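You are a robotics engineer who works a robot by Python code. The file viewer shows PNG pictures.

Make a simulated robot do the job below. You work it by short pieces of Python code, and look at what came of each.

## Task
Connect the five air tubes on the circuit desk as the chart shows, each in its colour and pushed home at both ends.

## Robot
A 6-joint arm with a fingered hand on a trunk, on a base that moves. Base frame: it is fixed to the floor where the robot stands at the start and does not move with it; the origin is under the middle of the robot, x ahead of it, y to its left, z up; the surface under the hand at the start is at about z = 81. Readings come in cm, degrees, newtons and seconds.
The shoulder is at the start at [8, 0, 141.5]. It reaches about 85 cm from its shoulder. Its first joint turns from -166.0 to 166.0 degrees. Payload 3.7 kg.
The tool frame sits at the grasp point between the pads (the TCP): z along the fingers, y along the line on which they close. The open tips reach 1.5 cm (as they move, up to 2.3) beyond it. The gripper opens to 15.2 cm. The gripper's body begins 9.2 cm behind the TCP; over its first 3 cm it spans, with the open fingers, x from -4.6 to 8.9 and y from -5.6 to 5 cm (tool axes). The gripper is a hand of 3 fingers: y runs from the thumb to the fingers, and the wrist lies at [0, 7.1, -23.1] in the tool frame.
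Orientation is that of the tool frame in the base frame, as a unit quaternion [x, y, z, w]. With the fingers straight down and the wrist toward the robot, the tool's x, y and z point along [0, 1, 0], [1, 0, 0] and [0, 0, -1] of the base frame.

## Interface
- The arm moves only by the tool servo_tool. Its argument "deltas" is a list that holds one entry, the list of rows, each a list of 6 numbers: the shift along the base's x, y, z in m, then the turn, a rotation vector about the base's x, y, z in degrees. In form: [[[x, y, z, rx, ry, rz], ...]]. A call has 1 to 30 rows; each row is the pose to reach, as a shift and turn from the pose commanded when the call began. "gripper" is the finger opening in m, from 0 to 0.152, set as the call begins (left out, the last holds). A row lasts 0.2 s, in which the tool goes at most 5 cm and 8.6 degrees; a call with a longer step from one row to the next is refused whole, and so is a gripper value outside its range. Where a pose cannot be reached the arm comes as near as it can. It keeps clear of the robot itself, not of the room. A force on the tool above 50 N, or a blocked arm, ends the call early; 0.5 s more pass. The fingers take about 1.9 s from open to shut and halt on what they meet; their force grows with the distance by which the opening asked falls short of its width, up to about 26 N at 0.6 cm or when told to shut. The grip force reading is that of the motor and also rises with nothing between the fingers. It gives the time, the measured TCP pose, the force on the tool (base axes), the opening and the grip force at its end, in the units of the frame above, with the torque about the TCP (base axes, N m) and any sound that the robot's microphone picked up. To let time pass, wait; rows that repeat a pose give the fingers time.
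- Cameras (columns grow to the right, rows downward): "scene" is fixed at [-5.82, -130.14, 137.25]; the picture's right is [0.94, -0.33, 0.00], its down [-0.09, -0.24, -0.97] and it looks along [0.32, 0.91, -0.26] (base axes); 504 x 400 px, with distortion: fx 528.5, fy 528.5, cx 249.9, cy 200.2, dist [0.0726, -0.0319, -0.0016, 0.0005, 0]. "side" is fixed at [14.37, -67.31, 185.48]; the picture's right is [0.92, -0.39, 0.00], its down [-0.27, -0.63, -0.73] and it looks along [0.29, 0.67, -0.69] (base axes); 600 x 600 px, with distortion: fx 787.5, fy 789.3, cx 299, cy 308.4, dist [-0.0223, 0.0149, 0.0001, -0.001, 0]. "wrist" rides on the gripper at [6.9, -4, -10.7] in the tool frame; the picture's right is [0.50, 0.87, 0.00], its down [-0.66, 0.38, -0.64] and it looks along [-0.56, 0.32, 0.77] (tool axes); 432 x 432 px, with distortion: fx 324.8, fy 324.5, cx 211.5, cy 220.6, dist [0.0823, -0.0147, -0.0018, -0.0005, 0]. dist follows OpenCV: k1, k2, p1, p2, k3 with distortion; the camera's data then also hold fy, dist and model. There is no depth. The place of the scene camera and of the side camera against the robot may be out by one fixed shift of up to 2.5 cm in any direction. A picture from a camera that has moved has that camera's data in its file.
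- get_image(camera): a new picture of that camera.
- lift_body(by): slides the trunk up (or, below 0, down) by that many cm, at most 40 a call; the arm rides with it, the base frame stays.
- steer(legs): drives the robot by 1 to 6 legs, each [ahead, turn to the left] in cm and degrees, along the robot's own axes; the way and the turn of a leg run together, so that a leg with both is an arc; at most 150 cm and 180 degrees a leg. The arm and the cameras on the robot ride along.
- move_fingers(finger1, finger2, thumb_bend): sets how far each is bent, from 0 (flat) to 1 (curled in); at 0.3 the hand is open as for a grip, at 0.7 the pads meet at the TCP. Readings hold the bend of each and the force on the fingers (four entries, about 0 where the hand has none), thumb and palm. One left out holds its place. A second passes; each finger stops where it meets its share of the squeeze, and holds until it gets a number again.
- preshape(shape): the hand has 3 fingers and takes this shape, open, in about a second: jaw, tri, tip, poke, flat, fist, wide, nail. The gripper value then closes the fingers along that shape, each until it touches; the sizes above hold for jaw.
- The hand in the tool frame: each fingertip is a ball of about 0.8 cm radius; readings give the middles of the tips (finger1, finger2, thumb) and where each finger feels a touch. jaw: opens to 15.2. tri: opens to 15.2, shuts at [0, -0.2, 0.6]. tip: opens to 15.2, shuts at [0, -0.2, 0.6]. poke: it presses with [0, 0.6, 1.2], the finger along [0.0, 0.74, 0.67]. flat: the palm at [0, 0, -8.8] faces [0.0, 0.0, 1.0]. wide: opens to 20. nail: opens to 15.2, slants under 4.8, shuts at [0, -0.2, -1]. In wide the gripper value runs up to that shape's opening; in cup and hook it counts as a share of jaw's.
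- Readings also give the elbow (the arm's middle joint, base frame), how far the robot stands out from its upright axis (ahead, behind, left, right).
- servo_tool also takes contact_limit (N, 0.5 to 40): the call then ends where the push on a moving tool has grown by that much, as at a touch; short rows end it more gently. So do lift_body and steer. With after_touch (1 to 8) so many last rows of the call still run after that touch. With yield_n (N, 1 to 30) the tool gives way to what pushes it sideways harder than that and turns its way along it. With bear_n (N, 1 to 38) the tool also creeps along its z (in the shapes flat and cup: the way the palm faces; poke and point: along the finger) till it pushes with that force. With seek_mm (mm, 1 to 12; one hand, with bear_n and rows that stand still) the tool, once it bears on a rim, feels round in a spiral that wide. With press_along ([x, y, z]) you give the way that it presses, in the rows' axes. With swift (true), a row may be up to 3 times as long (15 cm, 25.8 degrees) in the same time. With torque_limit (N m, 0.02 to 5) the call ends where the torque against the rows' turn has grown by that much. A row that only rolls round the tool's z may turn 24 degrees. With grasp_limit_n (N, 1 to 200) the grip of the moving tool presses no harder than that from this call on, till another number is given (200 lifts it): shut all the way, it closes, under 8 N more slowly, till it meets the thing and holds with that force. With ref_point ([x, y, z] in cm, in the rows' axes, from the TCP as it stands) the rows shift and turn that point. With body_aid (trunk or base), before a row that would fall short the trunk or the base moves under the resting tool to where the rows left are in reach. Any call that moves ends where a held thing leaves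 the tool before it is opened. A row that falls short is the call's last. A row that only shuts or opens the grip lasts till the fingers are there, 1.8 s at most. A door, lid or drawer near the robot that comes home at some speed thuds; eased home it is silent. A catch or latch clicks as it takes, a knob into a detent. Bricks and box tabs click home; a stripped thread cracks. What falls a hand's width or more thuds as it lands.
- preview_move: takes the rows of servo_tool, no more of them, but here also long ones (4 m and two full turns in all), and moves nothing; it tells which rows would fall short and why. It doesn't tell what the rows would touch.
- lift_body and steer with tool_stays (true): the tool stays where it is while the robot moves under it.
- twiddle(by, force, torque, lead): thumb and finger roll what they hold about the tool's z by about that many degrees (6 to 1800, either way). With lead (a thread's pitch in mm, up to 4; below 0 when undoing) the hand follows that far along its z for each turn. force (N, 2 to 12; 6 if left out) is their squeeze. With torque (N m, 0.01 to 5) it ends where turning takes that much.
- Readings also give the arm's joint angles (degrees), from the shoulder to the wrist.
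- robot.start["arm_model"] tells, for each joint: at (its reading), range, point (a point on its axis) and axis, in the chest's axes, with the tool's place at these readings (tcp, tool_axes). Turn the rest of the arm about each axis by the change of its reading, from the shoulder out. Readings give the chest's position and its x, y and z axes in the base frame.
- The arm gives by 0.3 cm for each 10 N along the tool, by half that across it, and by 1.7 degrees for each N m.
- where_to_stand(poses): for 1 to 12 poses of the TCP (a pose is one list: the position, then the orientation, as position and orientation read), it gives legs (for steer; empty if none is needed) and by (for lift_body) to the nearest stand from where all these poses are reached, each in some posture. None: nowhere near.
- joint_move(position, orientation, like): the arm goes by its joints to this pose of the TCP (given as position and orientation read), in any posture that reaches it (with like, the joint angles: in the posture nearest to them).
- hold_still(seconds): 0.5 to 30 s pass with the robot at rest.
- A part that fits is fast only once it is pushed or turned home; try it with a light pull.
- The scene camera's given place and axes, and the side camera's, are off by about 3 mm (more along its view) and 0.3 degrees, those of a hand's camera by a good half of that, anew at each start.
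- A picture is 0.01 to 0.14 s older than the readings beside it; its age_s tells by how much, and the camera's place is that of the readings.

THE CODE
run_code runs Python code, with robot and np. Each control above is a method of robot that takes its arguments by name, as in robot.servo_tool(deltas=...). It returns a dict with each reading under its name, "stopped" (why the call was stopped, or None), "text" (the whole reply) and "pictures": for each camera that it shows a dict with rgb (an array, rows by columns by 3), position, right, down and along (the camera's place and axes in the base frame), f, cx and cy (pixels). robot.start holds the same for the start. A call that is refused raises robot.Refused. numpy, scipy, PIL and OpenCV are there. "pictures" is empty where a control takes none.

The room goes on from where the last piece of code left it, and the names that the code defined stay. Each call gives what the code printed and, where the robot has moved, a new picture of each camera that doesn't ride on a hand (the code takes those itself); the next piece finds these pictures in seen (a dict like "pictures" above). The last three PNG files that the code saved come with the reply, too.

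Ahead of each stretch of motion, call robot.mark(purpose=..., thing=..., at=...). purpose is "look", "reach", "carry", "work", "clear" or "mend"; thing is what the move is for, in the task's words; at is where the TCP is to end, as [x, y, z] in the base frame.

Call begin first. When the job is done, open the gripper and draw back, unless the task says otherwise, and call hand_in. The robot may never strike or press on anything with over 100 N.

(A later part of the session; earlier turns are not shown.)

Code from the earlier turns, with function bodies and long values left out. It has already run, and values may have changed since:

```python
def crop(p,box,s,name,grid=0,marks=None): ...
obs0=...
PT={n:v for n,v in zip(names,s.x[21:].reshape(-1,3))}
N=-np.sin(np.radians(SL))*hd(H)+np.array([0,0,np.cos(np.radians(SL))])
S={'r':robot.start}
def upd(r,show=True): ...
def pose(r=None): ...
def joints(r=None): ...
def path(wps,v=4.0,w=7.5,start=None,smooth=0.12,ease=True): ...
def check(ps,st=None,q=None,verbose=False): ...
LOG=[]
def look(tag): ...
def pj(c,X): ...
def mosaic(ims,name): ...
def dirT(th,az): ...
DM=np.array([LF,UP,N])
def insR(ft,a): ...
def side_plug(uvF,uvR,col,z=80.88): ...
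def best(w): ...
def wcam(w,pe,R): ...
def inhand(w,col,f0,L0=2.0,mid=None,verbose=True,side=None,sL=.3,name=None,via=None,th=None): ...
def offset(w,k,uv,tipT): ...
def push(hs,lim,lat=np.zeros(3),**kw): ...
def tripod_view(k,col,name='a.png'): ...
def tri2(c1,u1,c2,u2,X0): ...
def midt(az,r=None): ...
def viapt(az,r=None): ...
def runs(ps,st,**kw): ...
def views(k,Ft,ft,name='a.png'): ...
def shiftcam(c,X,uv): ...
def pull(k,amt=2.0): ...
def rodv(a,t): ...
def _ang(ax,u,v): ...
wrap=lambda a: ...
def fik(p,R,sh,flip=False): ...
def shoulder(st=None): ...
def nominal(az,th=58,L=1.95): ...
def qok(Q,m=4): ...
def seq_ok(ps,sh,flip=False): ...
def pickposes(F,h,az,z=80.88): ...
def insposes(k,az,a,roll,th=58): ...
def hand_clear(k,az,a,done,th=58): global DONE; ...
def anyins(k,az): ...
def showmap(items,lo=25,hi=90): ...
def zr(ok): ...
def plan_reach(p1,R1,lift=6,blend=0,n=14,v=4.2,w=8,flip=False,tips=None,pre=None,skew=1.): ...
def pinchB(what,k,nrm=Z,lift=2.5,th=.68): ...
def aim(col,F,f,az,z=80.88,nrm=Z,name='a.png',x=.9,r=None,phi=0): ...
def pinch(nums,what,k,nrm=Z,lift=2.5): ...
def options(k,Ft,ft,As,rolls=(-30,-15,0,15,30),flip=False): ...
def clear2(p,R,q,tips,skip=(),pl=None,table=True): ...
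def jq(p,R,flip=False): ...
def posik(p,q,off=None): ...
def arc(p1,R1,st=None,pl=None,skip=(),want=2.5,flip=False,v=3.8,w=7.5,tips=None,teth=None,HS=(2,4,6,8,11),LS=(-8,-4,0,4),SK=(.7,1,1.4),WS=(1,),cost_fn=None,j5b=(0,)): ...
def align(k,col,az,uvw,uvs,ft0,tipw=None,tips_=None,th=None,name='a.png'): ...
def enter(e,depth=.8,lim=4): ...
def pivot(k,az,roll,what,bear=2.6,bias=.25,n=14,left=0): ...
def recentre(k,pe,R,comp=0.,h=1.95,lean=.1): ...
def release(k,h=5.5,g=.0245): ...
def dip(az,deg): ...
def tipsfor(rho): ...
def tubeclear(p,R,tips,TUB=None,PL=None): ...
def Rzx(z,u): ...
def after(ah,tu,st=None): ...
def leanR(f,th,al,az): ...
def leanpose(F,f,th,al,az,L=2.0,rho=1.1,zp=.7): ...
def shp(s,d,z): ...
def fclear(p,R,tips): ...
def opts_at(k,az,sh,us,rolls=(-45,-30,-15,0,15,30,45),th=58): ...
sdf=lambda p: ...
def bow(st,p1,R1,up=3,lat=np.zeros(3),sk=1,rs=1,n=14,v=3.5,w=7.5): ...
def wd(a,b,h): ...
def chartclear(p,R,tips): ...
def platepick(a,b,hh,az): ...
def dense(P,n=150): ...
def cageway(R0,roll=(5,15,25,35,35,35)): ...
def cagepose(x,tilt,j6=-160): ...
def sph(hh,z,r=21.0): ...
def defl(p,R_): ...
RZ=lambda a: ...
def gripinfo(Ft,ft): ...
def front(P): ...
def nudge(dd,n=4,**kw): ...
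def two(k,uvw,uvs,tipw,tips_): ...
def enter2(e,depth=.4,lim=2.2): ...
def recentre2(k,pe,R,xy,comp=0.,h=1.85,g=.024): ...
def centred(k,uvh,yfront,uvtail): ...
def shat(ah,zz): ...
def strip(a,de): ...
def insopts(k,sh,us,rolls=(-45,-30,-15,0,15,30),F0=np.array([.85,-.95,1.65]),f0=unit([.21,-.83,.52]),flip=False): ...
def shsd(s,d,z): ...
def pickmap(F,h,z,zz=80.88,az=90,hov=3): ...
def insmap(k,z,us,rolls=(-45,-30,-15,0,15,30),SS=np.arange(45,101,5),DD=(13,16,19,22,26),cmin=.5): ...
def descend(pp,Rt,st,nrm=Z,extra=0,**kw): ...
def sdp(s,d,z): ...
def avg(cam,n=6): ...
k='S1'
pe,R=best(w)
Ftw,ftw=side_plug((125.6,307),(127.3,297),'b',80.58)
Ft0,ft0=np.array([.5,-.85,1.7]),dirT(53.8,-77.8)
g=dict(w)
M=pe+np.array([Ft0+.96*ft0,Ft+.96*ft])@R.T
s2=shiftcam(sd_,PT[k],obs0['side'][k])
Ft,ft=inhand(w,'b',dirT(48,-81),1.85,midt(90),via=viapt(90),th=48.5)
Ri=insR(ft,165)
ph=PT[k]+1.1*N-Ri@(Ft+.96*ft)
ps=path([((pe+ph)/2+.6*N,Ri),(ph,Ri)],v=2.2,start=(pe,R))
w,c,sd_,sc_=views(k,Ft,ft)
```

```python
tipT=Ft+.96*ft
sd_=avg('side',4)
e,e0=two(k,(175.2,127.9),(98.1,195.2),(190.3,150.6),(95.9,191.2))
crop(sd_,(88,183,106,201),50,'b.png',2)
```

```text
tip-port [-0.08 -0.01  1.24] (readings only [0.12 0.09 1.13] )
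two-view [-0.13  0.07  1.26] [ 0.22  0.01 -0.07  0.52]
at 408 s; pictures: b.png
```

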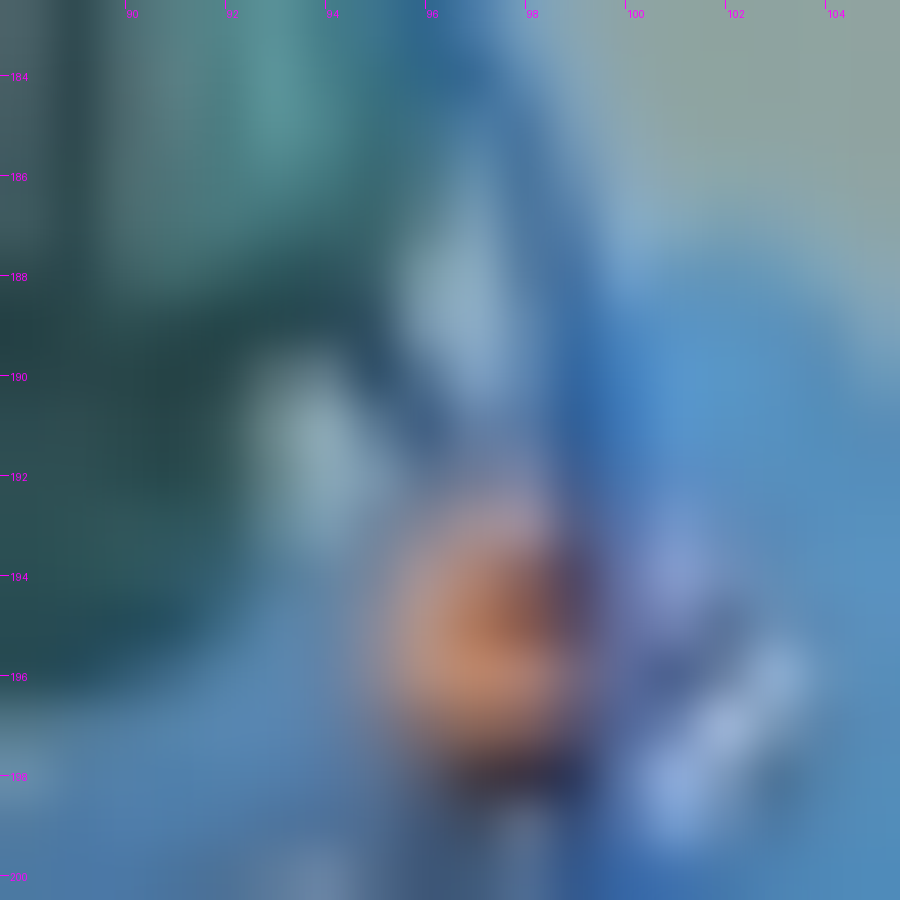

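```python
e,e0=two(k,(175.2,127.9),(98.1,195.1),(190.3,150.6),(96.15,191.3))
e0_,x,R=offset(LOG[-1],k,(175.2,127.9),tipT);tipT=R.T@(PT[k]+e@DM-x);print(tipT)
robot.mark(purpose='work',thing='first blue plug into AIR SUPPLY 1',at=(pose()[0]-1.5*N).tolist())
r=nudge([-e[0],-e[1],.4-e[2]],contact_limit=2.5)
w,c,sd_,sc_=views(k,Ft,ft);sd_=avg('side',4);crop(sd_,(88,183,106,201),40,'b.png',2)
```

```text
tip-port [-0.08 -0.01  1.24] (readings only [0.12 0.09 1.13] )
two-view [-0.17  0.11  1.23] [ 0.1   0.   -0.03  0.24]
tip-port [-0.08 -0.01  1.24] (readings only [0.12 0.09 1.13] )
[ 0.4  -1.35  2.63]
{'stopped': None, 'time': 408.8, 'position': [28.2, 79.1, 89.35], 'wrist_force': [0.0, -0.3, 0.5], 'moment': [-0.01, 0.0, -0.02], 'finger_gap': 0.8, 'grasp_force': 8.1, 'bend': [0.66, 0.7, 0.69], 'finger forces': [8.0, 7.6, 0.0, 0.0, 0.8, 0.0], 'fingertips': [[1.3, 0.7, 0.64], [-0.83, 0.41, 0.58], [0.04, -1.23, 0.74]], 'joint angles': [14.6, 13.6, 0.0, 69.7, -27.6, -81.5, 79.9]}
  > touch: [[0.71, 0.68, 0.53], [-0.28, 0.55, 0.6], [0.22, -0.7, 1.21]]
  > joints allow a turn about the tool's z of: [80.0, -60.0]
tip-port (a,b,h) [ 0.11 -0.01  0.28] dir [-0. -0. -1.]
[[189.4, 149.8], [201.5, 166.0], [185.0, 146.8]]
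[[97.2, 193.9], [95.1, 191.0], [98.1, 195.0]]
[[161.0, 186.5], [160.1, 184.4], [161.3, 187.1]]
at 409 s; pictures: scene, side, a.png, b.png
```

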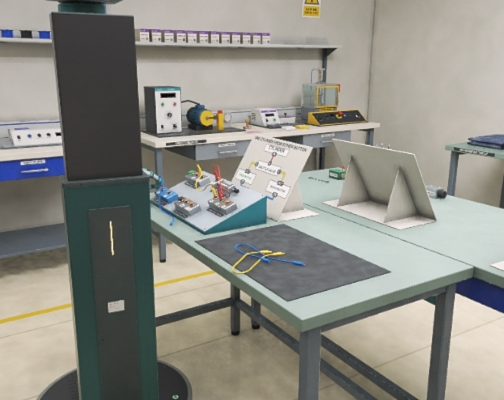

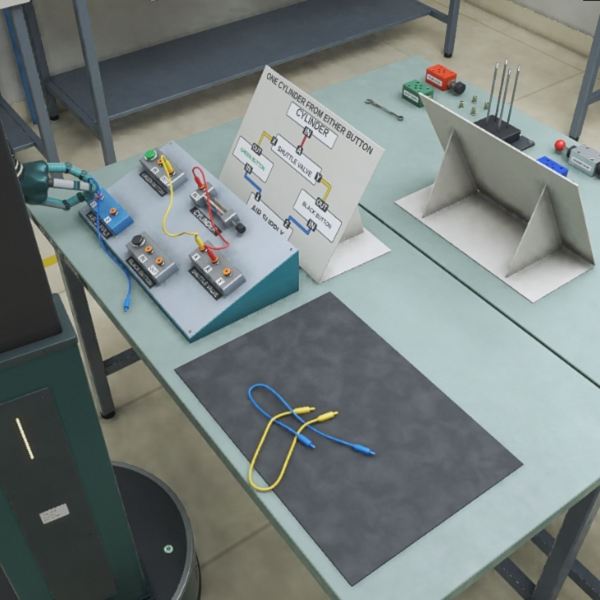

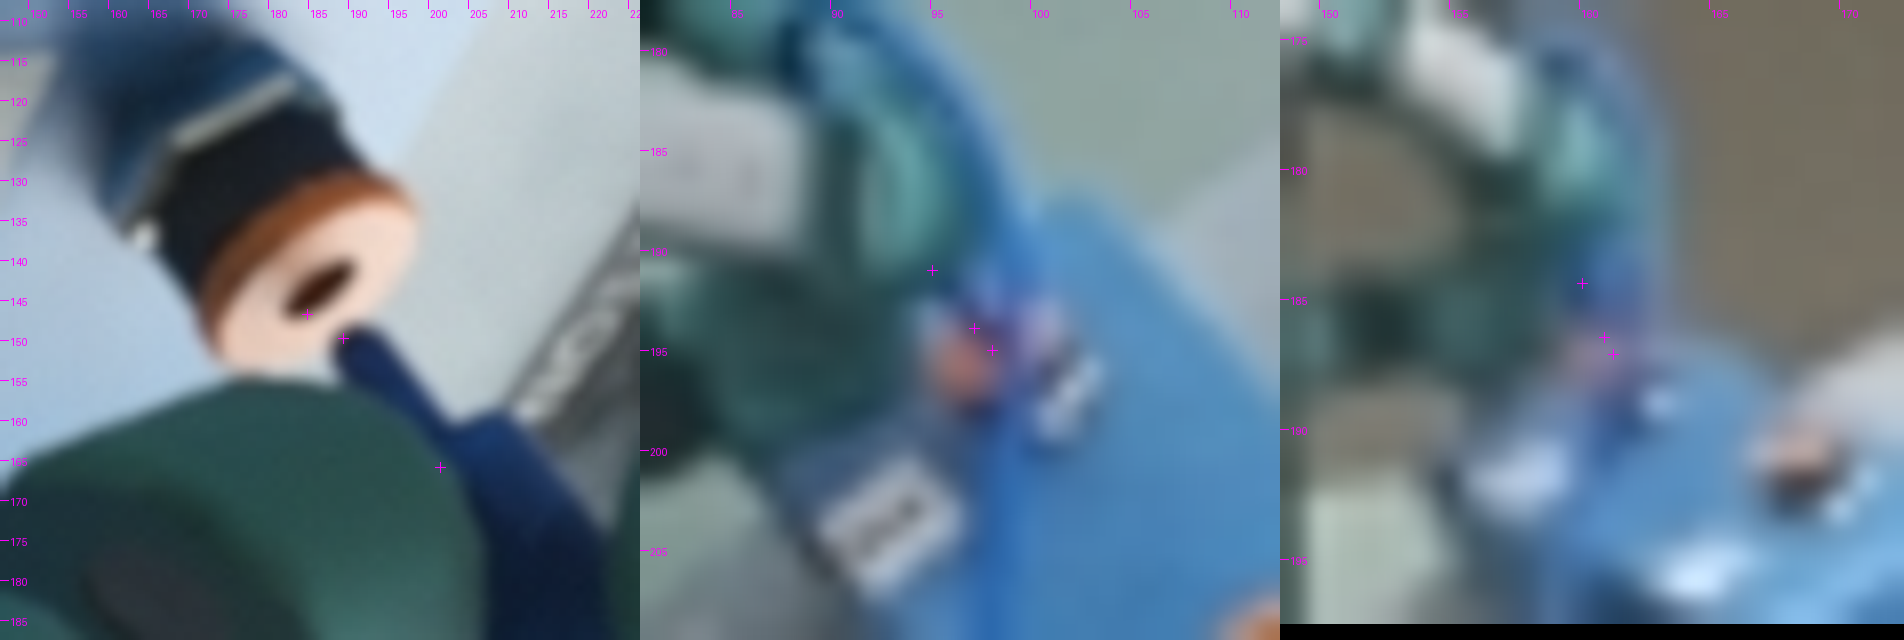

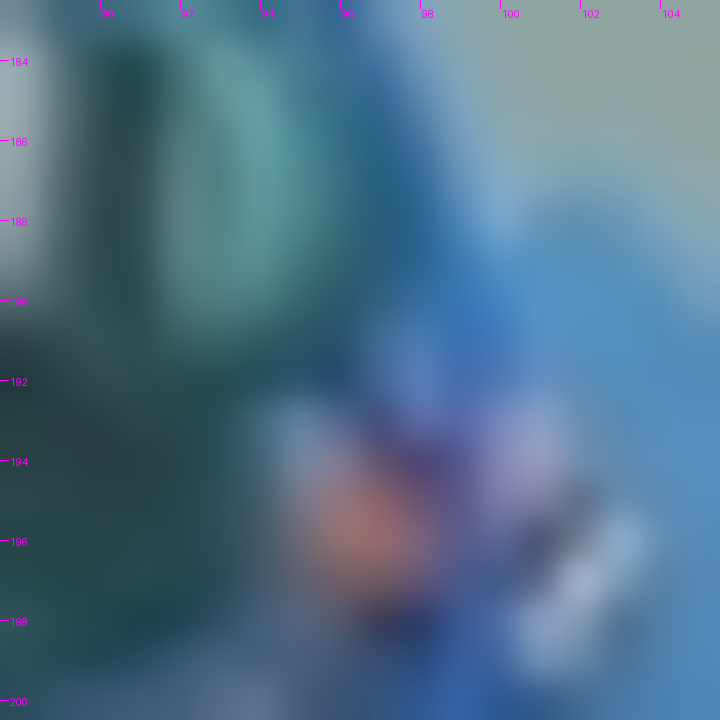

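```python
e,e0=two(k,(186.5,143.6),(98.1,195.1),(190.3,150.6),(97.6,194.0))
em=(e+e0)/2;print(em)
```

```text
tip-port [-0.1   0.04  0.34] (readings only [0.03 0.11 0.28] )
two-view [-0.08  0.02  0.35] [ 0.12  0.   -0.04  0.29]
[-0.09  0.03  0.34]
at 409 s; pictures: none, as the robot has not moved
```

```python
r=enter2(em)
w,c,sd_,sc_=views(k,Ft,ft)
```

```text
{'stopped': "stopped in row 6: the force on the tool changed by as much as was asked; the commanded pose now lies on the row's line, as far along as the tool got", 'time': 410.6, 'position': [28.13, 79.16, 89.0], 'wrist_force': [0.8, -0.3, -0.2], 'moment': [-0.01, 0.02, 0.05], 'finger_gap': 0.63, 'grasp_force': 4.1, 'bend': [0.67, 0.68, 0.69], 'finger forces': [3.6, 3.5, 0.1, 0.0, 0.2, 0.1], 'fingertips': [[1.09, 0.66, 0.75], [-0.88, 0.54, 0.67], [-0.01, -1.06, 0.66]], 'joint angles': [14.4, 14.2, 0.0, 68.0, -27.6, -80.6, 80.5]}
  > touch: [[0.59, 0.62, 0.68], [-0.41, 0.57, 0.7], -]
  > joints allow a turn about the tool's z of: [70.0, -60.0]
  > stopped in row 6: the force on the tool changed by as much as was asked; the commanded pose now lies on the row's line, as far along as the tool got
force [-0.47  0.6  -0.43]
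tip-port (a,b,h) [ 0.24 -0.24 -0.05] dir [ 0. -0. -1.]
[[189.4, 149.8], [201.5, 166.0], [191.5, 153.5]]
[[96.8, 195.3], [94.7, 192.4], [98.1, 195.0]]
[[160.6, 187.4], [159.8, 185.3], [161.3, 187.1]]
at 411 s; pictures: scene, side, a.png
```

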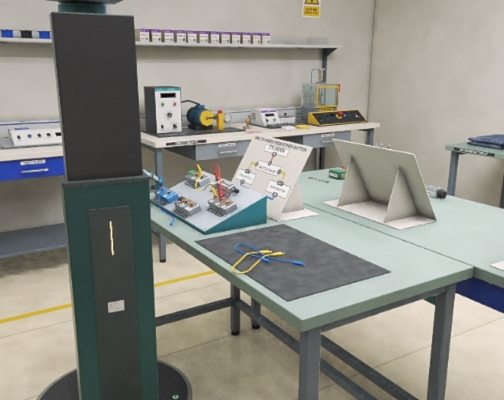

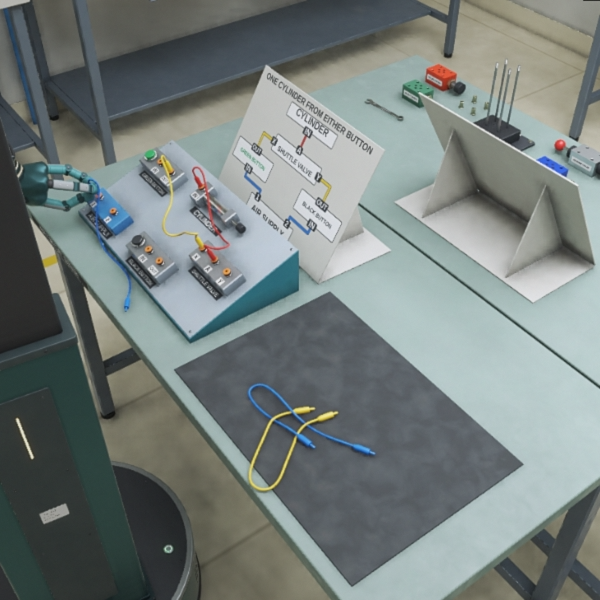

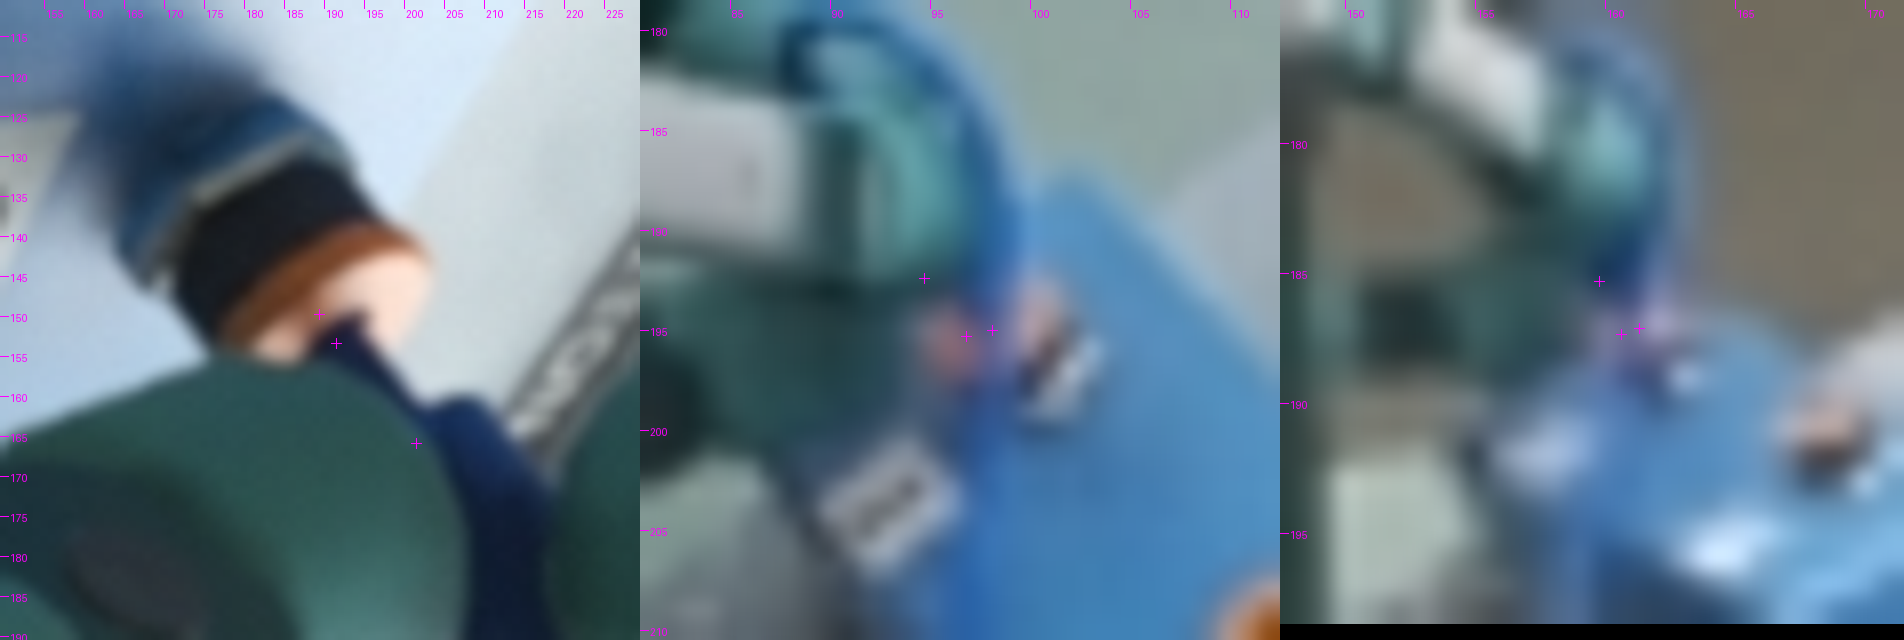

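```python
def gam(w,g=.6):
    q=dict(w);q['rgb']=(255*(w['rgb']/255.)**g).astype(np.uint8);return q
mosaic([crop(gam(LOG[i]),(170,130,265,235),8,None,5) for i in(-2,-1)],'a.png');print(S['r']['text'])
```

```text
time: 410.6
position: [28.13, 79.16, 89.0]
orientation: [0.562, 0.615, 0.38, 0.401]
wrist_force: [0.8, -0.3, -0.2]
moment: [-0.01, 0.02, 0.05]
finger_gap: 0.63
grasp_force: 4.1
shape: fingers
bend: [0.67, 0.68, 0.69]
finger forces: [3.6, 3.5, 0.1, 0.0, 0.2, 0.1]
fingertips: [[1.09, 0.66, 0.75], [-0.88, 0.54, 0.67], [-0.01, -1.06, 0.66]]
touch: [[0.59, 0.62, 0.68], [-0.41, 0.57, 0.7], -]
joint angles: [14.4, 14.2, 0.0, 68.0, -27.6, -80.6, 80.5]
elbow: [4.87, 54.15, 111.53]
joints allow a turn about the tool's z of: [70.0, -60.0]
trunk travel left (down, up): [-79.8, 4.2]
robot x, y, heading: [3.51, 34.97, 94.5]
stands out: [52.5, 26.8, 30.4, 30.4]
chest position: [3.5, 34.92, 143.89]
chest axes: [[-0.0739, 0.9973, -0.0001], [-0.9973, -0.0739, 0.0001], [0.0001, 0.0001, 1.0]]
stopped in row 6: the force on the tool changed by as much as was asked; the commanded pose now lies on the row's line, as far along as the tool got
at 411 s; pictures: a.png
```

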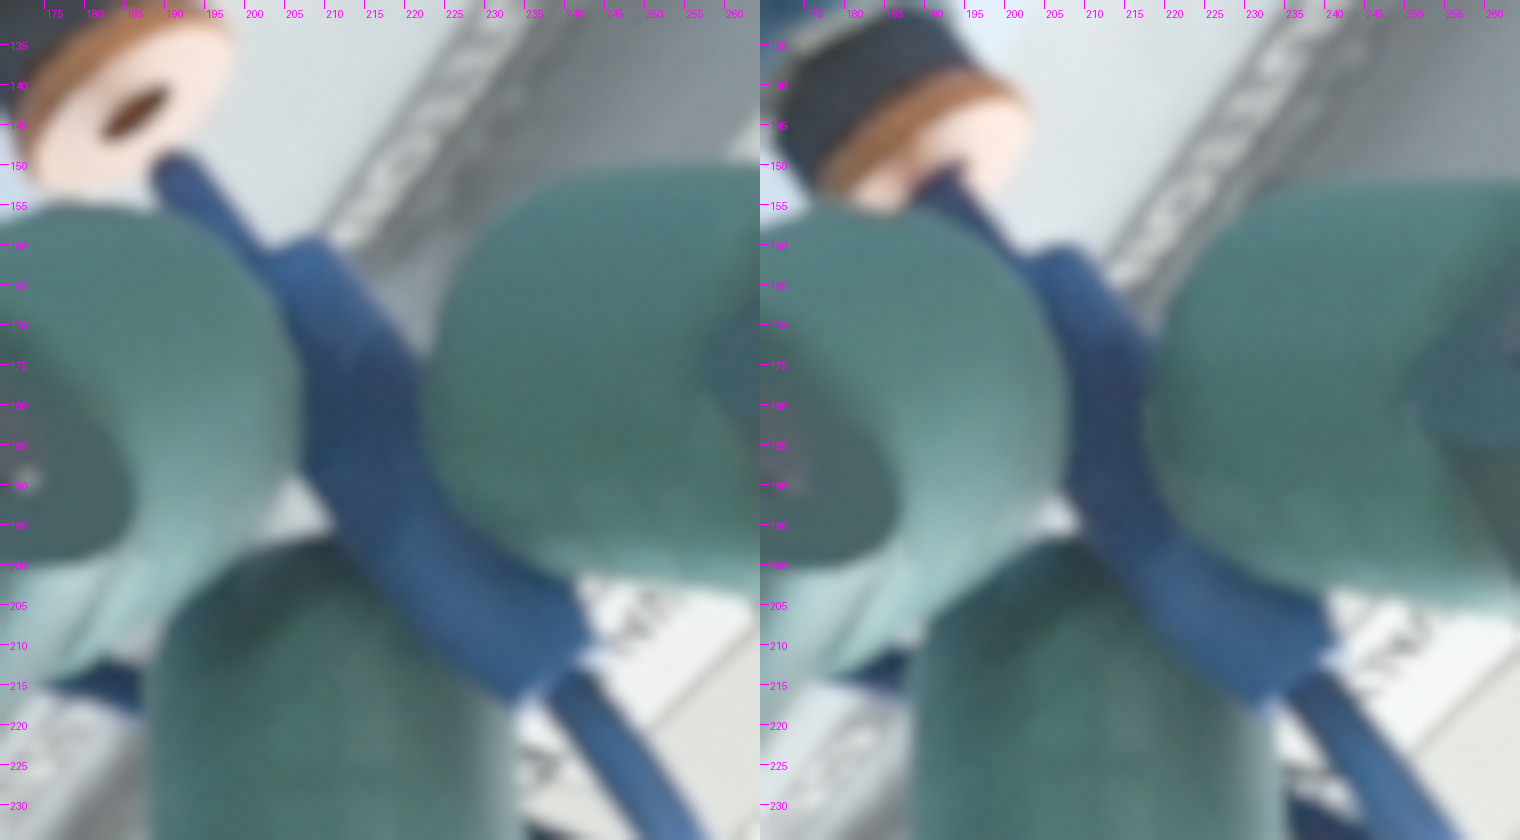

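```python
r=push([-.06,-.12,-.18,-.24,-.28,-.28],3.0);print('force',np.array(r['wrist_force'])@DM.T)
w=look('deeper');mosaic([crop(gam(LOG[i]),(170,130,265,235),8,None,5) for i in(-2,-1)],'a.png')
```

```text
{'stopped': "stopped in row 6: the force on the tool changed by as much as was asked; the commanded pose now lies on the row's line, as far along as the tool got", 'time': 412.4, 'position': [28.17, 79.01, 89.06], 'wrist_force': [0.1, 0.5, 0.9], 'moment': [0.05, 0.03, 0.04], 'finger_gap': 0.42, 'grasp_force': 5.9, 'bend': [0.69, 0.67, 0.69], 'finger forces': [5.9, 5.4, 0.0, 0.0, 0.4, 0.0], 'fingertips': [[0.97, 0.45, 0.5], [-1.16, 0.55, 0.82], [-0.01, -1.06, 0.66]], 'joint angles': [14.7, 14.0, 0.0, 68.0, -27.6, -80.2, 80.4]}
  > touch: [[0.57, 0.67, 0.68], [-0.62, 0.72, 0.76], [0.1, -0.68, 1.18]]
  > joints allow a turn about the tool's z of: [70.0, -60.0]
  > stopped in row 6: the force on the tool changed by as much as was asked; the commanded pose now lies on the row's line, as far along as the tool got
force [0.46 0.51 0.77]
at 412 s; pictures: scene, side, a.png
```

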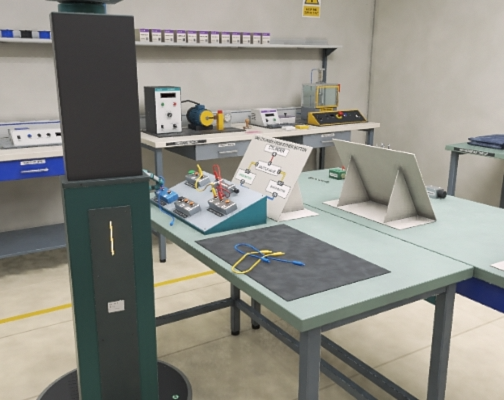

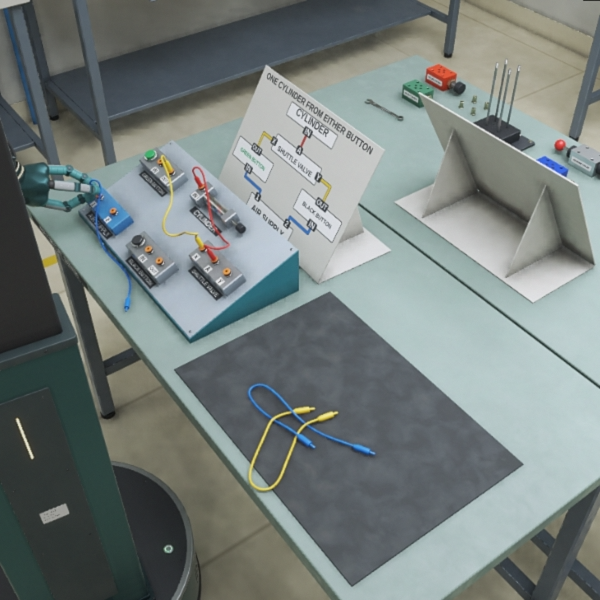

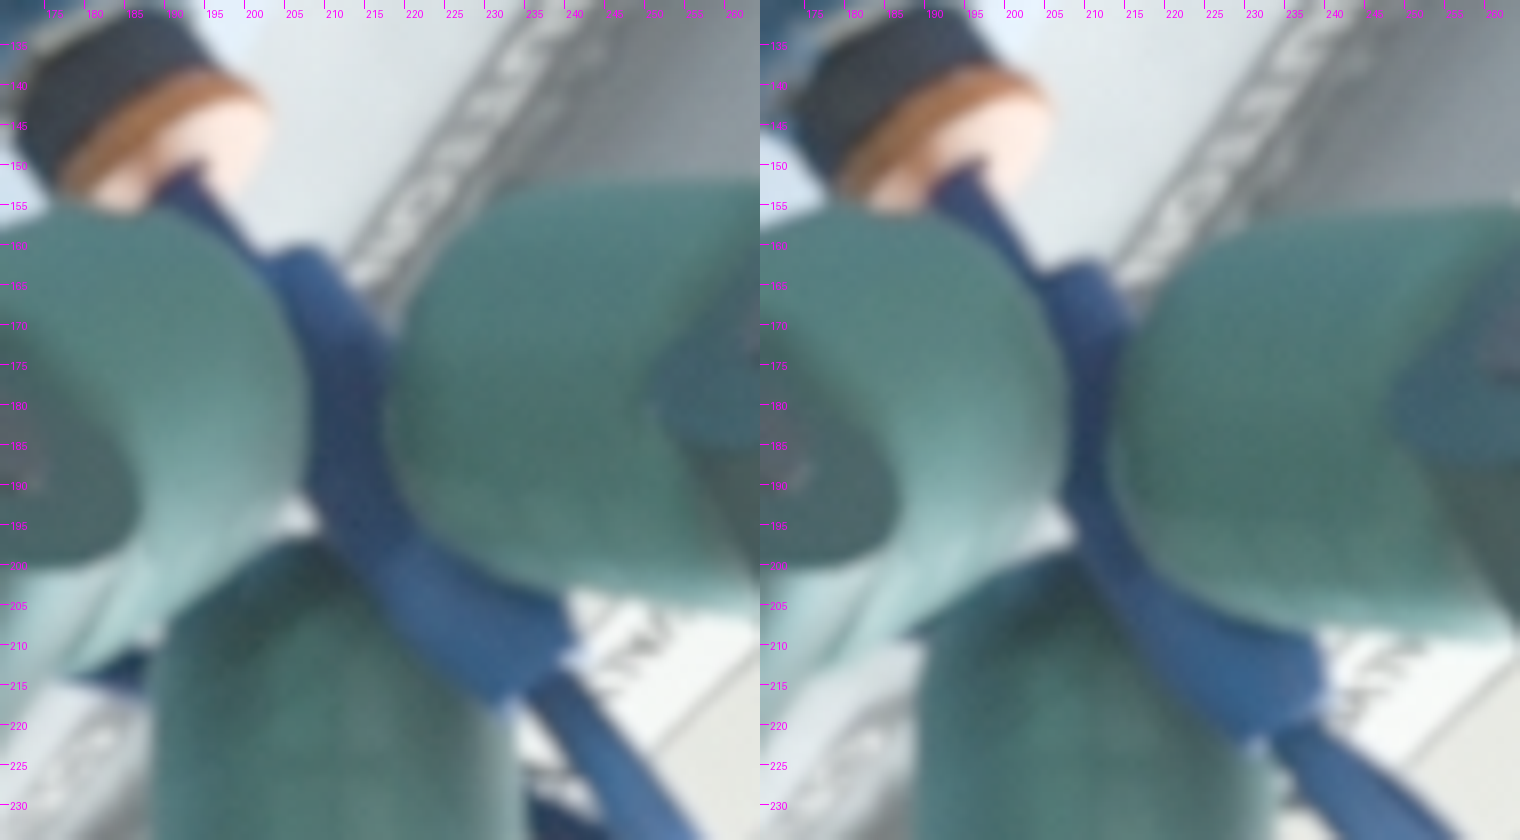

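```python
for w,uvh,uvt in((LOG[-3],(186.5,143.6),(238.5,213.8)),(LOG[-2],(191.3,152.6),(236.8,214.5)),(LOG[-1],(194,152.3),(235.5,220))):
    e_,x,R=offset(w,k,uvh,tipT);c=wcam(w,x,R);tp=np.array(w['tips']);mid=x+R@((tp[0]+tp[1])/2);d=(mid-PT[k])@DM.T
    ax=pj(c,np.array([PT[k]+h*N for h in(0,.96,3.7)]))
    print('pinch-port',d,'tilt %.1f'%np.degrees(np.arctan2(np.hypot(d[0],d[1]),d[2])),'axis px',ax.round(1).tolist(),'tail',uvt)
print('tool x in desk',R[:,0]@DM.T,'y',R[:,1]@DM.T,'z',R[:,2]@DM.T)
sd_=avg('side',5);sc_=avg('scene',5)
M=np.array([PT[k]+h*N for h in(0,.96,3.7)])
mosaic([crop(sd_,(80,172,110,202),26,None,5,marks=pj(sd_,M)),crop(sc_,(150,170,172,192),35,None,5,marks=pj(sc_,M))],'a.png')
```

```text
tip-port [-0.1   0.04  0.34] (readings only [0.03 0.11 0.28] )
pinch-port [ 0.11 -0.13  3.1 ] tilt 3.1 axis px [[186.5, 143.7], [198.4, 159.7], [234.2, 207.7]] tail (238.5, 213.8)
tip-port [ 0.14 -0.12 -0.02] (readings only [ 0.16 -0.12 -0.06] )
pinch-port [ 0.19 -0.21  2.73] tilt 5.9 axis px [[191.3, 152.6], [203.1, 168.5], [238.6, 216.1]] tail (236.8, 214.5)
tip-port [ 0.   -0.13 -0.13] (readings only [ 0.05 -0.06 -0.08] )
pinch-port [-0.13 -0.35  2.61] tilt 8.1 axis px [[194.0, 152.3], [205.9, 168.3], [241.8, 216.3]] tail (235.5, 220)
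tool x in desk [ 0.98  0.15 -0.12] y [-0.01  0.68  0.73] z [-0.19  0.71 -0.67]
at 412 s; pictures: a.png
```

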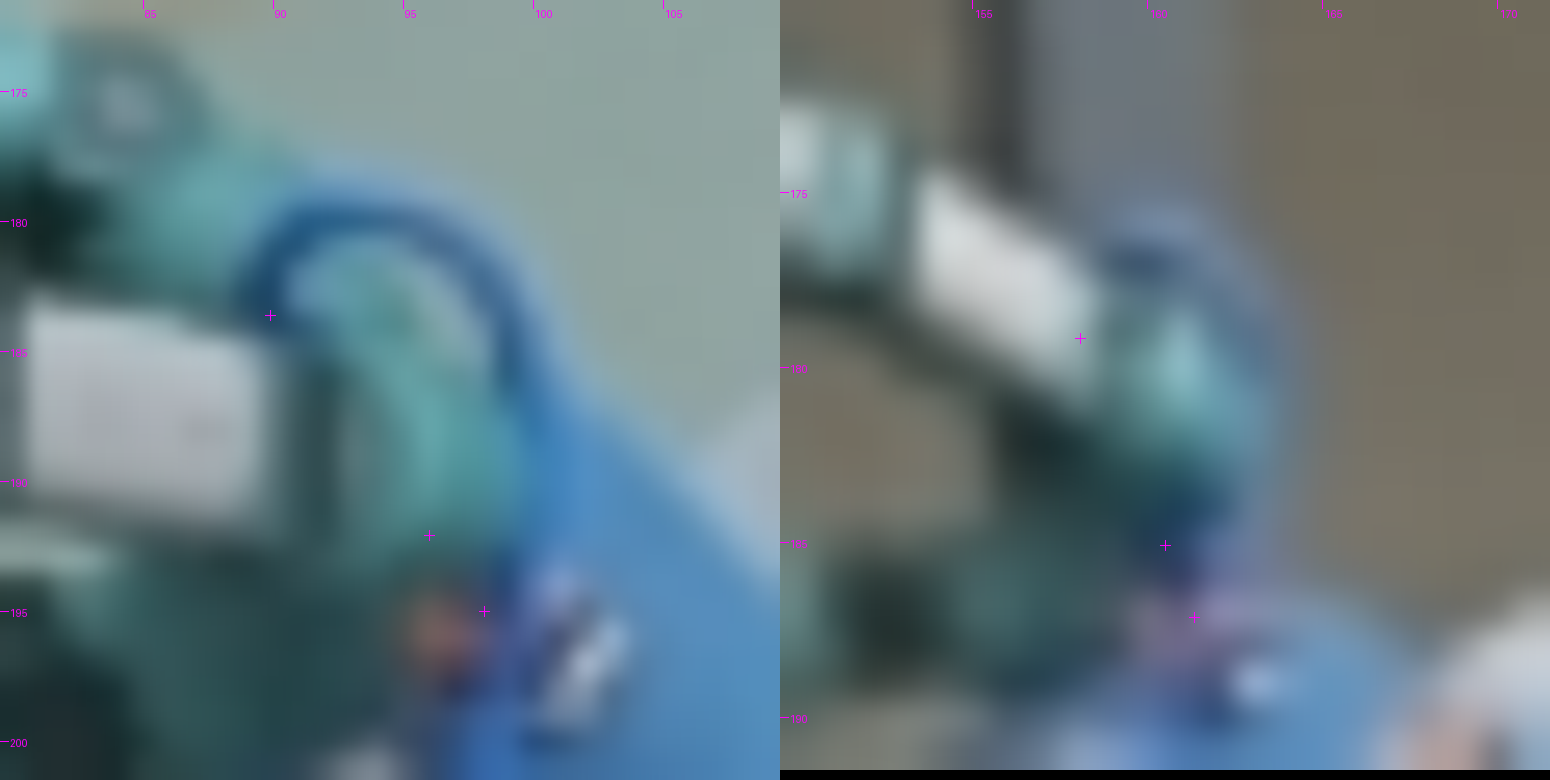

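```python
for i in list(range(94,104))+list(range(156,168)): print(i,LOG[i]['tag'],LOG[i]['tips'])
mosaic([crop(gam(LOG[i],.8),(170,125,265,235),4,None,5) for i in(158,159,160,161,162)],'a.png')
mosaic([crop(gam(LOG[i],.8),(170,125,265,235),4,None,5) for i in(96,97,98,99,100)],'b.png')
```

```text
94 swung [[1.34, 0.83, 0.89], [-0.85, 0.46, 0.67], [0.02, -1.18, 0.58]]
95 at X [[1.34, 0.83, 0.89], [-0.85, 0.46, 0.67], [-0.07, -1.28, 0.58]]
96 at X [[1.34, 0.83, 0.89], [-0.85, 0.46, 0.67], [-0.07, -1.28, 0.58]]
97 tripod X [[1.21, 0.65, 0.84], [-0.71, 0.47, 0.5], [-0.07, -1.28, 0.58]]
98 tripod X [[1.09, 0.65, 0.77], [-0.71, 0.47, 0.5], [0.05, -1.15, 0.58]]
99 tripod X [[1.06, 0.64, 0.6], [-0.79, 0.49, 0.54], [0.05, -1.15, 0.58]]
100 tripod X [[1.83, 1.14, 0.53], [-1.89, 1.13, 0.61], [0.1, -2.17, 0.57]]
101 pushed X [[0.87, 0.5, 0.57], [-0.79, 0.5, 0.59], [0.02, -0.9, 0.49]]
102 left X [[1.77, 0.93, 0.53], [-1.81, 1.01, 0.66], [-0.01, -2.03, 0.6]]
103 hover [[1.77, 0.93, 0.53], [-1.81, 1.01, 0.66], [-0.01, -2.03, 0.6]]
156 swung [[1.5, 0.76, 0.85], [-0.72, 0.38, 0.65], [0.06, -1.0, 0.71]]
157 at Gout [[1.36, 0.87, 0.85], [-0.75, 0.38, 0.46], [-0.05, -0.91, 0.7]]
158 at Gout [[1.36, 0.87, 0.85], [-0.75, 0.38, 0.46], [-0.05, -0.91, 0.7]]
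159 at Gout [[1.36, 0.87, 0.85], [-0.75, 0.38, 0.46], [-0.05, -0.91, 0.7]]
160 at Gout [[1.59, 0.81, 0.82], [-0.75, 0.38, 0.46], [-0.03, -0.98, 0.64]]
161 tripod Gout [[1.29, 0.74, 0.7], [-0.62, 0.38, 0.61], [0.04, -1.26, 0.55]]
162 tripod Gout [[1.76, 1.0, 0.6], [-1.81, 1.03, 0.57], [-0.02, -2.0, 0.68]]
163 tripod Gout [[0.99, 0.58, 0.61], [-0.74, 0.48, 0.61], [-0.03, -0.88, 0.63]]
164 tripod Gout [[0.99, 0.58, 0.61], [-0.76, 0.37, 0.52], [0.05, -0.86, 0.56]]
165 Gout done [[1.78, 0.98, 0.63], [-1.81, 1.03, 0.62], [0.02, -2.12, 0.58]]
166 after steer [[1.78, 0.98, 0.63], [-1.81, 1.03, 0.62], [0.02, -2.12, 0.58]]
167 hover [[1.78, 0.98, 0.63], [-1.81, 1.03, 0.62], [0.02, -2.12, 0.58]]
at 412 s; pictures: a.png, b.png
```

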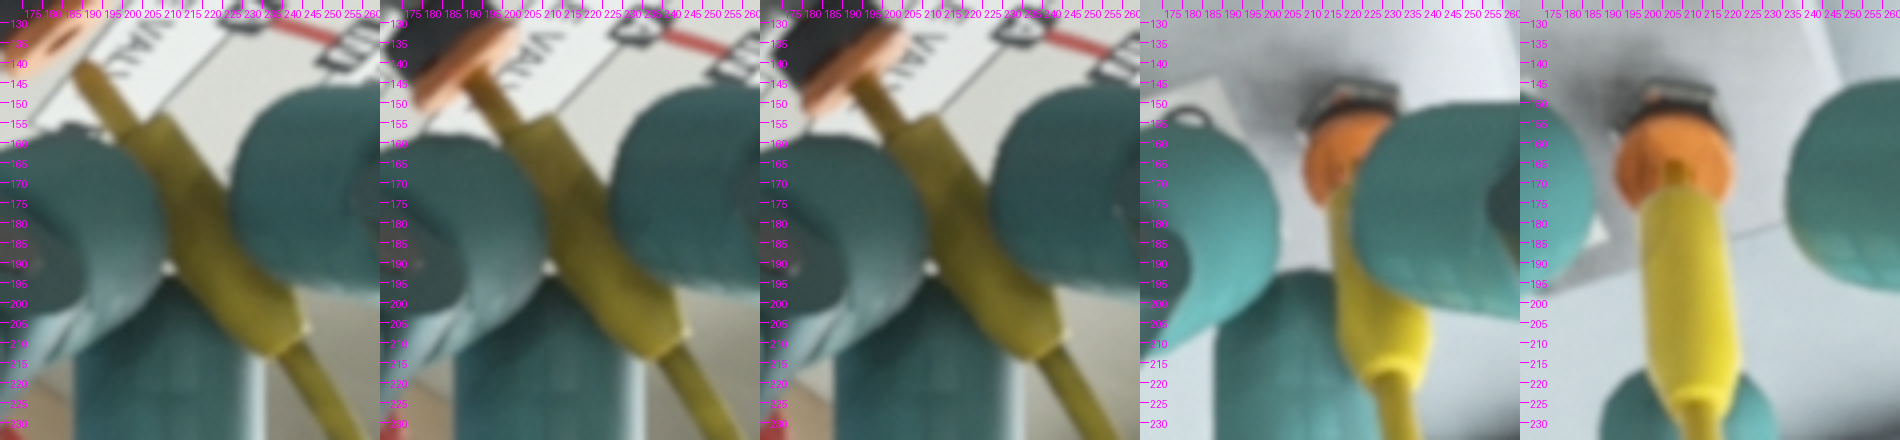

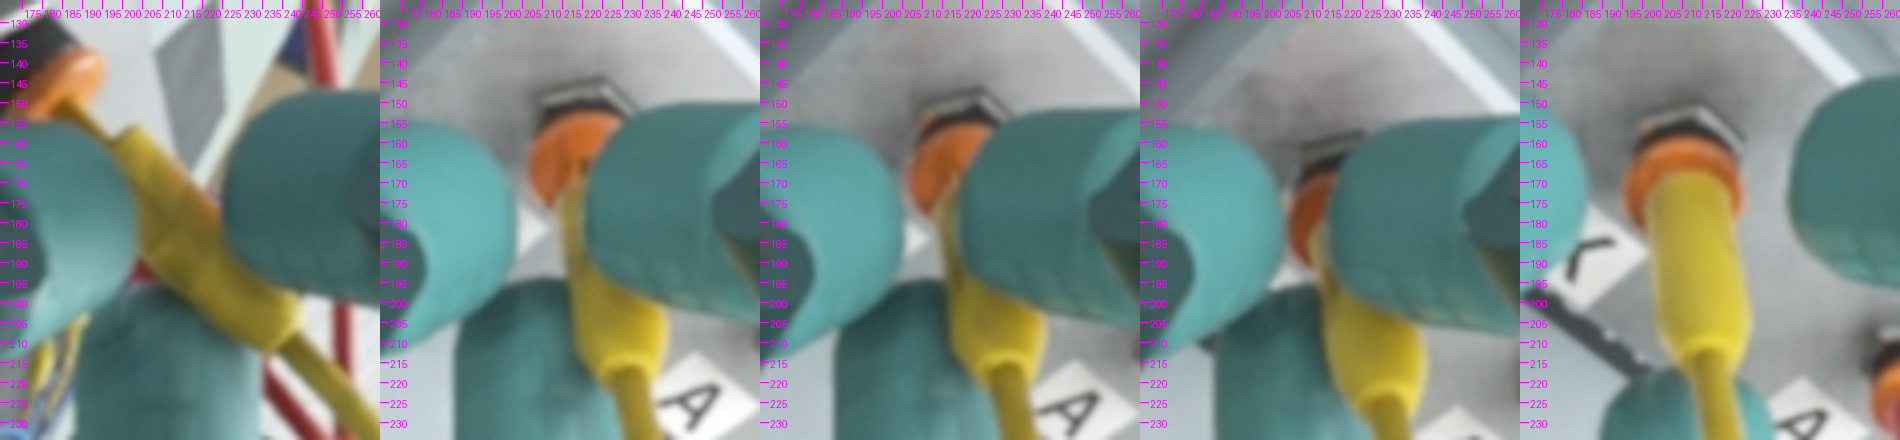

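```python
w,c,pe,R=pivot(k,90,-35,'first blue plug into AIR SUPPLY 1',n=14,bear=2.5)
```

```text
pinch-port [-0.02 -0.09  2.74]
rows 14 worst 0.0 maxstep 5.0 min [ 15.  14.  68. -28. -93.  78.] max [ 41.  17.  83.  27. -80.  80.] end [ 41.  17.  83.  27. -92.  79.]
[(np.float64(1.3008235525962226), 'box0'), (np.float64(1.3474857066285983), 'box0'), (np.float64(1.418742903225086), 'box0')]
{'stopped': None, 'time': 415.7, 'position': [28.67, 79.48, 89.16], 'wrist_force': [-0.6, -0.5, 1.3], 'moment': [0.04, -0.03, -0.04], 'finger_gap': 1.02, 'grasp_force': 2.9, 'bend': [0.64, 0.71, 0.69], 'finger forces': [2.1, 2.7, 0.0, 0.0, 0.0, 0.0], 'fingertips': [[1.53, 0.88, 0.8], [-0.63, 0.33, 0.59], [-0.01, -1.06, 0.66]], 'joint angles': [41.3, 16.9, 0.0, 82.0, 26.3, -91.4, 78.2]}
  > touch: [[0.87, 1.02, 0.78], [-0.04, 0.57, 0.93], -]
  > joints allow a turn about the tool's z of: [80.0, -60.0]
force [-0.35 -0.21  1.46]
centre-port [ 0.37 -0.53  2.04] z [-0.01  0.   -1.  ]
port axis in tool [0.06 0.63 2.66]
pinch [0.41 0.79 0.85] [0.17 0.35 1.8 ]
at 416 s; pictures: scene, side, a.png
```

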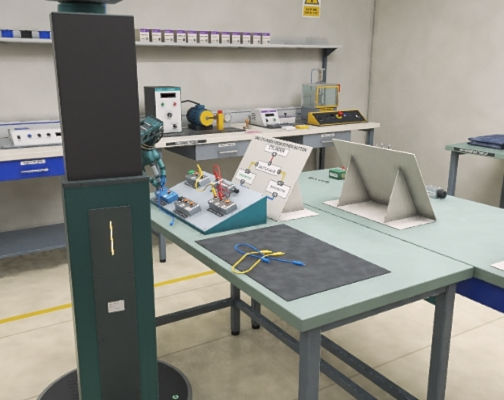

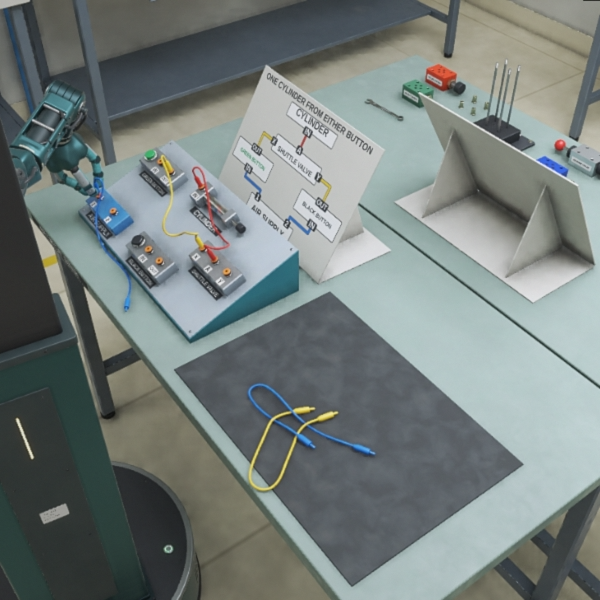

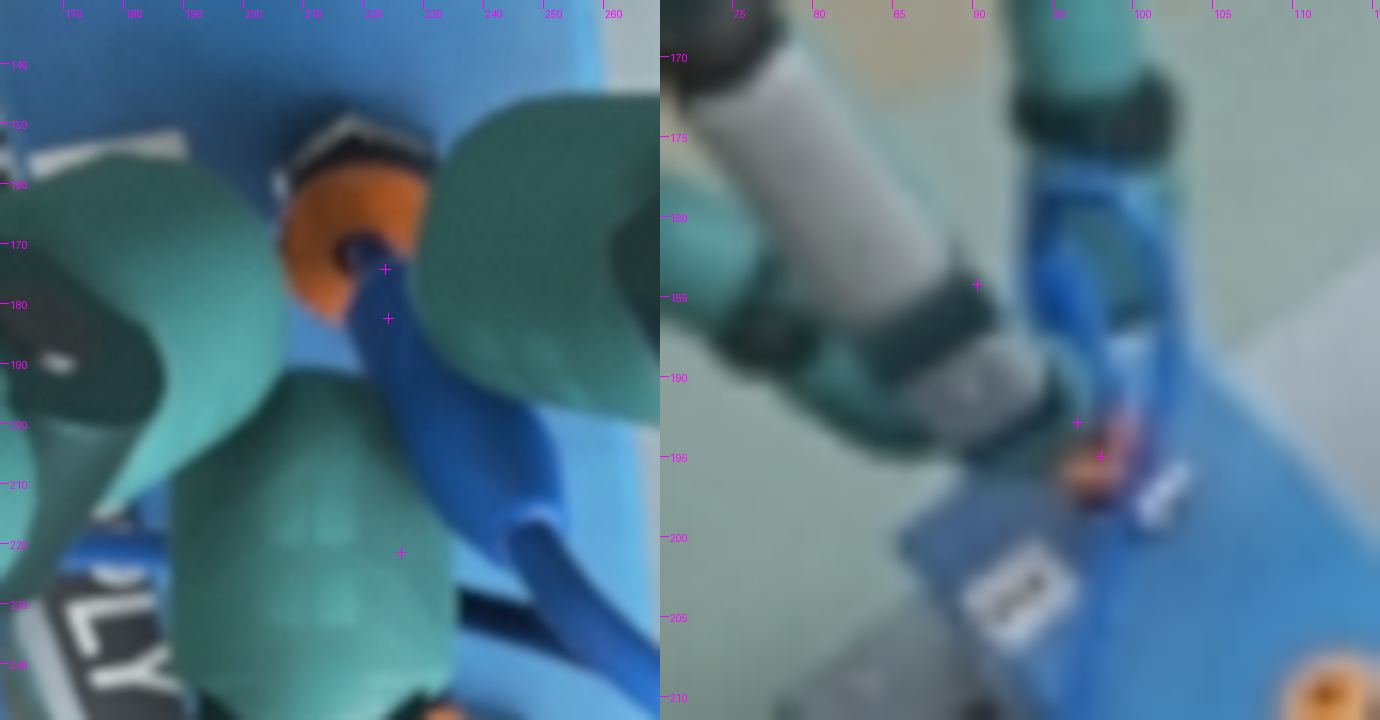

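```python
ax=centred(k,(218.8,171.5),172.8,(248,217.5))
e_,x,R=offset(w,k,(218.8,171.5),np.zeros(3));cw=wcam(w,x,R);sd_=avg('side',4);s2=shiftcam(sd_,PT[k],obs0['side'][k])
X,res=tri2(cw,(248,217.5),s2,(94.3,182.5),PT[k]+3.5*N);print('tail',(X-PT[k])@DM.T,res,'in tool',R.T@(X-x),'port in tool',R.T@(PT[k]-x));print('tool x',R[:,0]@DM.T,'y',R[:,1]@DM.T)
mosaic([crop(gam(w,.7),(195,150,275,240),9,None,5),crop(sd_,(84,172,108,202),27,None,2)],'a.png')
```

```text
gap 0.94 tilt 16.8 axis at tips [0.44 0.85 0.62] port [0.09 0.34 2.66] [-0.51  0.01  0.17  0.87]
tip-port [ 0.22 -0.32  2.73] (readings only [ 0.38 -0.53  2.66] )
tail [-0.21  1.06  3.45] [-0.48  0.03  1.02 -0.81] in tool [ 0.56  1.33 -0.71] port in tool [0.05 0.37 2.74]
tool x [ 0.76  0.65 -0.  ] y [-0.65  0.76  0.  ]
at 416 s; pictures: a.png
```

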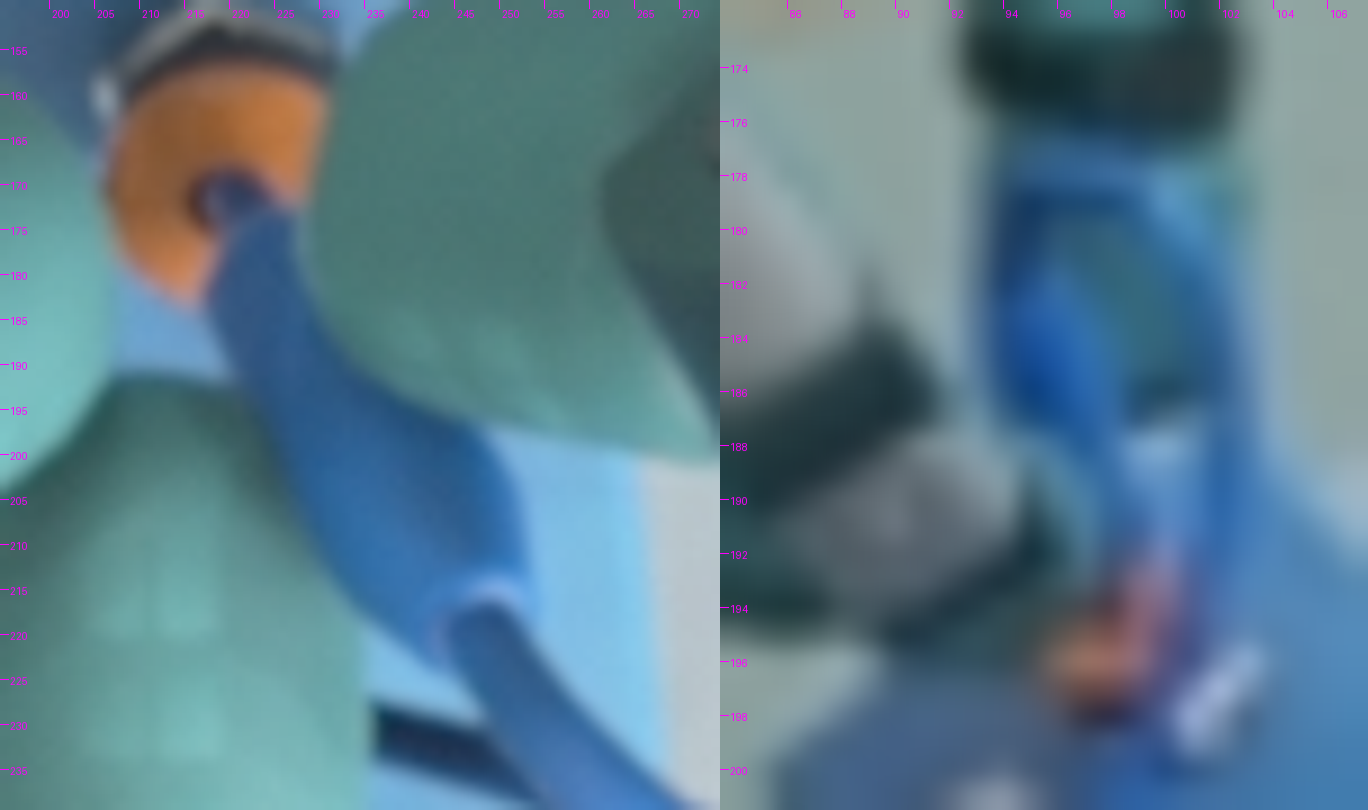

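```python
dd=np.array([.05,-.62,-.16])
r=upd(robot.servo_tool(deltas=[[[*((np.array([dd[0]*t,dd[1]*t,dd[2]*h])@DM)/100).tolist(),0,0,0] for t,h in((.15,.1),(.45,.2),(.75,.4),(.95,.7),(1,1),(1,1))]]));print('force',np.array(r['wrist_force'])@DM.T)
w,c,pe,R=tripod_view(k,None);crop(gam(w,.7),(195,150,275,240),9,'b.png',5)
```

```text
{'stopped': None, 'time': 417.1, 'position': [28.04, 79.43, 88.77], 'wrist_force': [0.4, 0.9, 1.1], 'moment': [0.02, -0.04, 0.0], 'finger_gap': 0.98, 'grasp_force': 1.6, 'bend': [0.65, 0.71, 0.69], 'finger forces': [1.3, 1.3, 0.0, 0.0, 0.0, 0.0], 'fingertips': [[1.53, 0.88, 0.8], [-0.47, 0.29, 0.54], [-0.01, -1.06, 0.66]], 'joint angles': [40.6, 16.2, 0.0, 82.3, 26.1, -90.8, 78.6]}
  > touch: [[0.76, 1.12, 0.91], [-0.07, 0.4, 0.61], -]
  > joints allow a turn about the tool's z of: [80.0, -60.0]
force [0.79 0.93 0.83]
centre-port [ 0.53 -1.2   1.91] z [-0.  0. -1.]
at 417 s; pictures: scene, side, a.png, b.png
```

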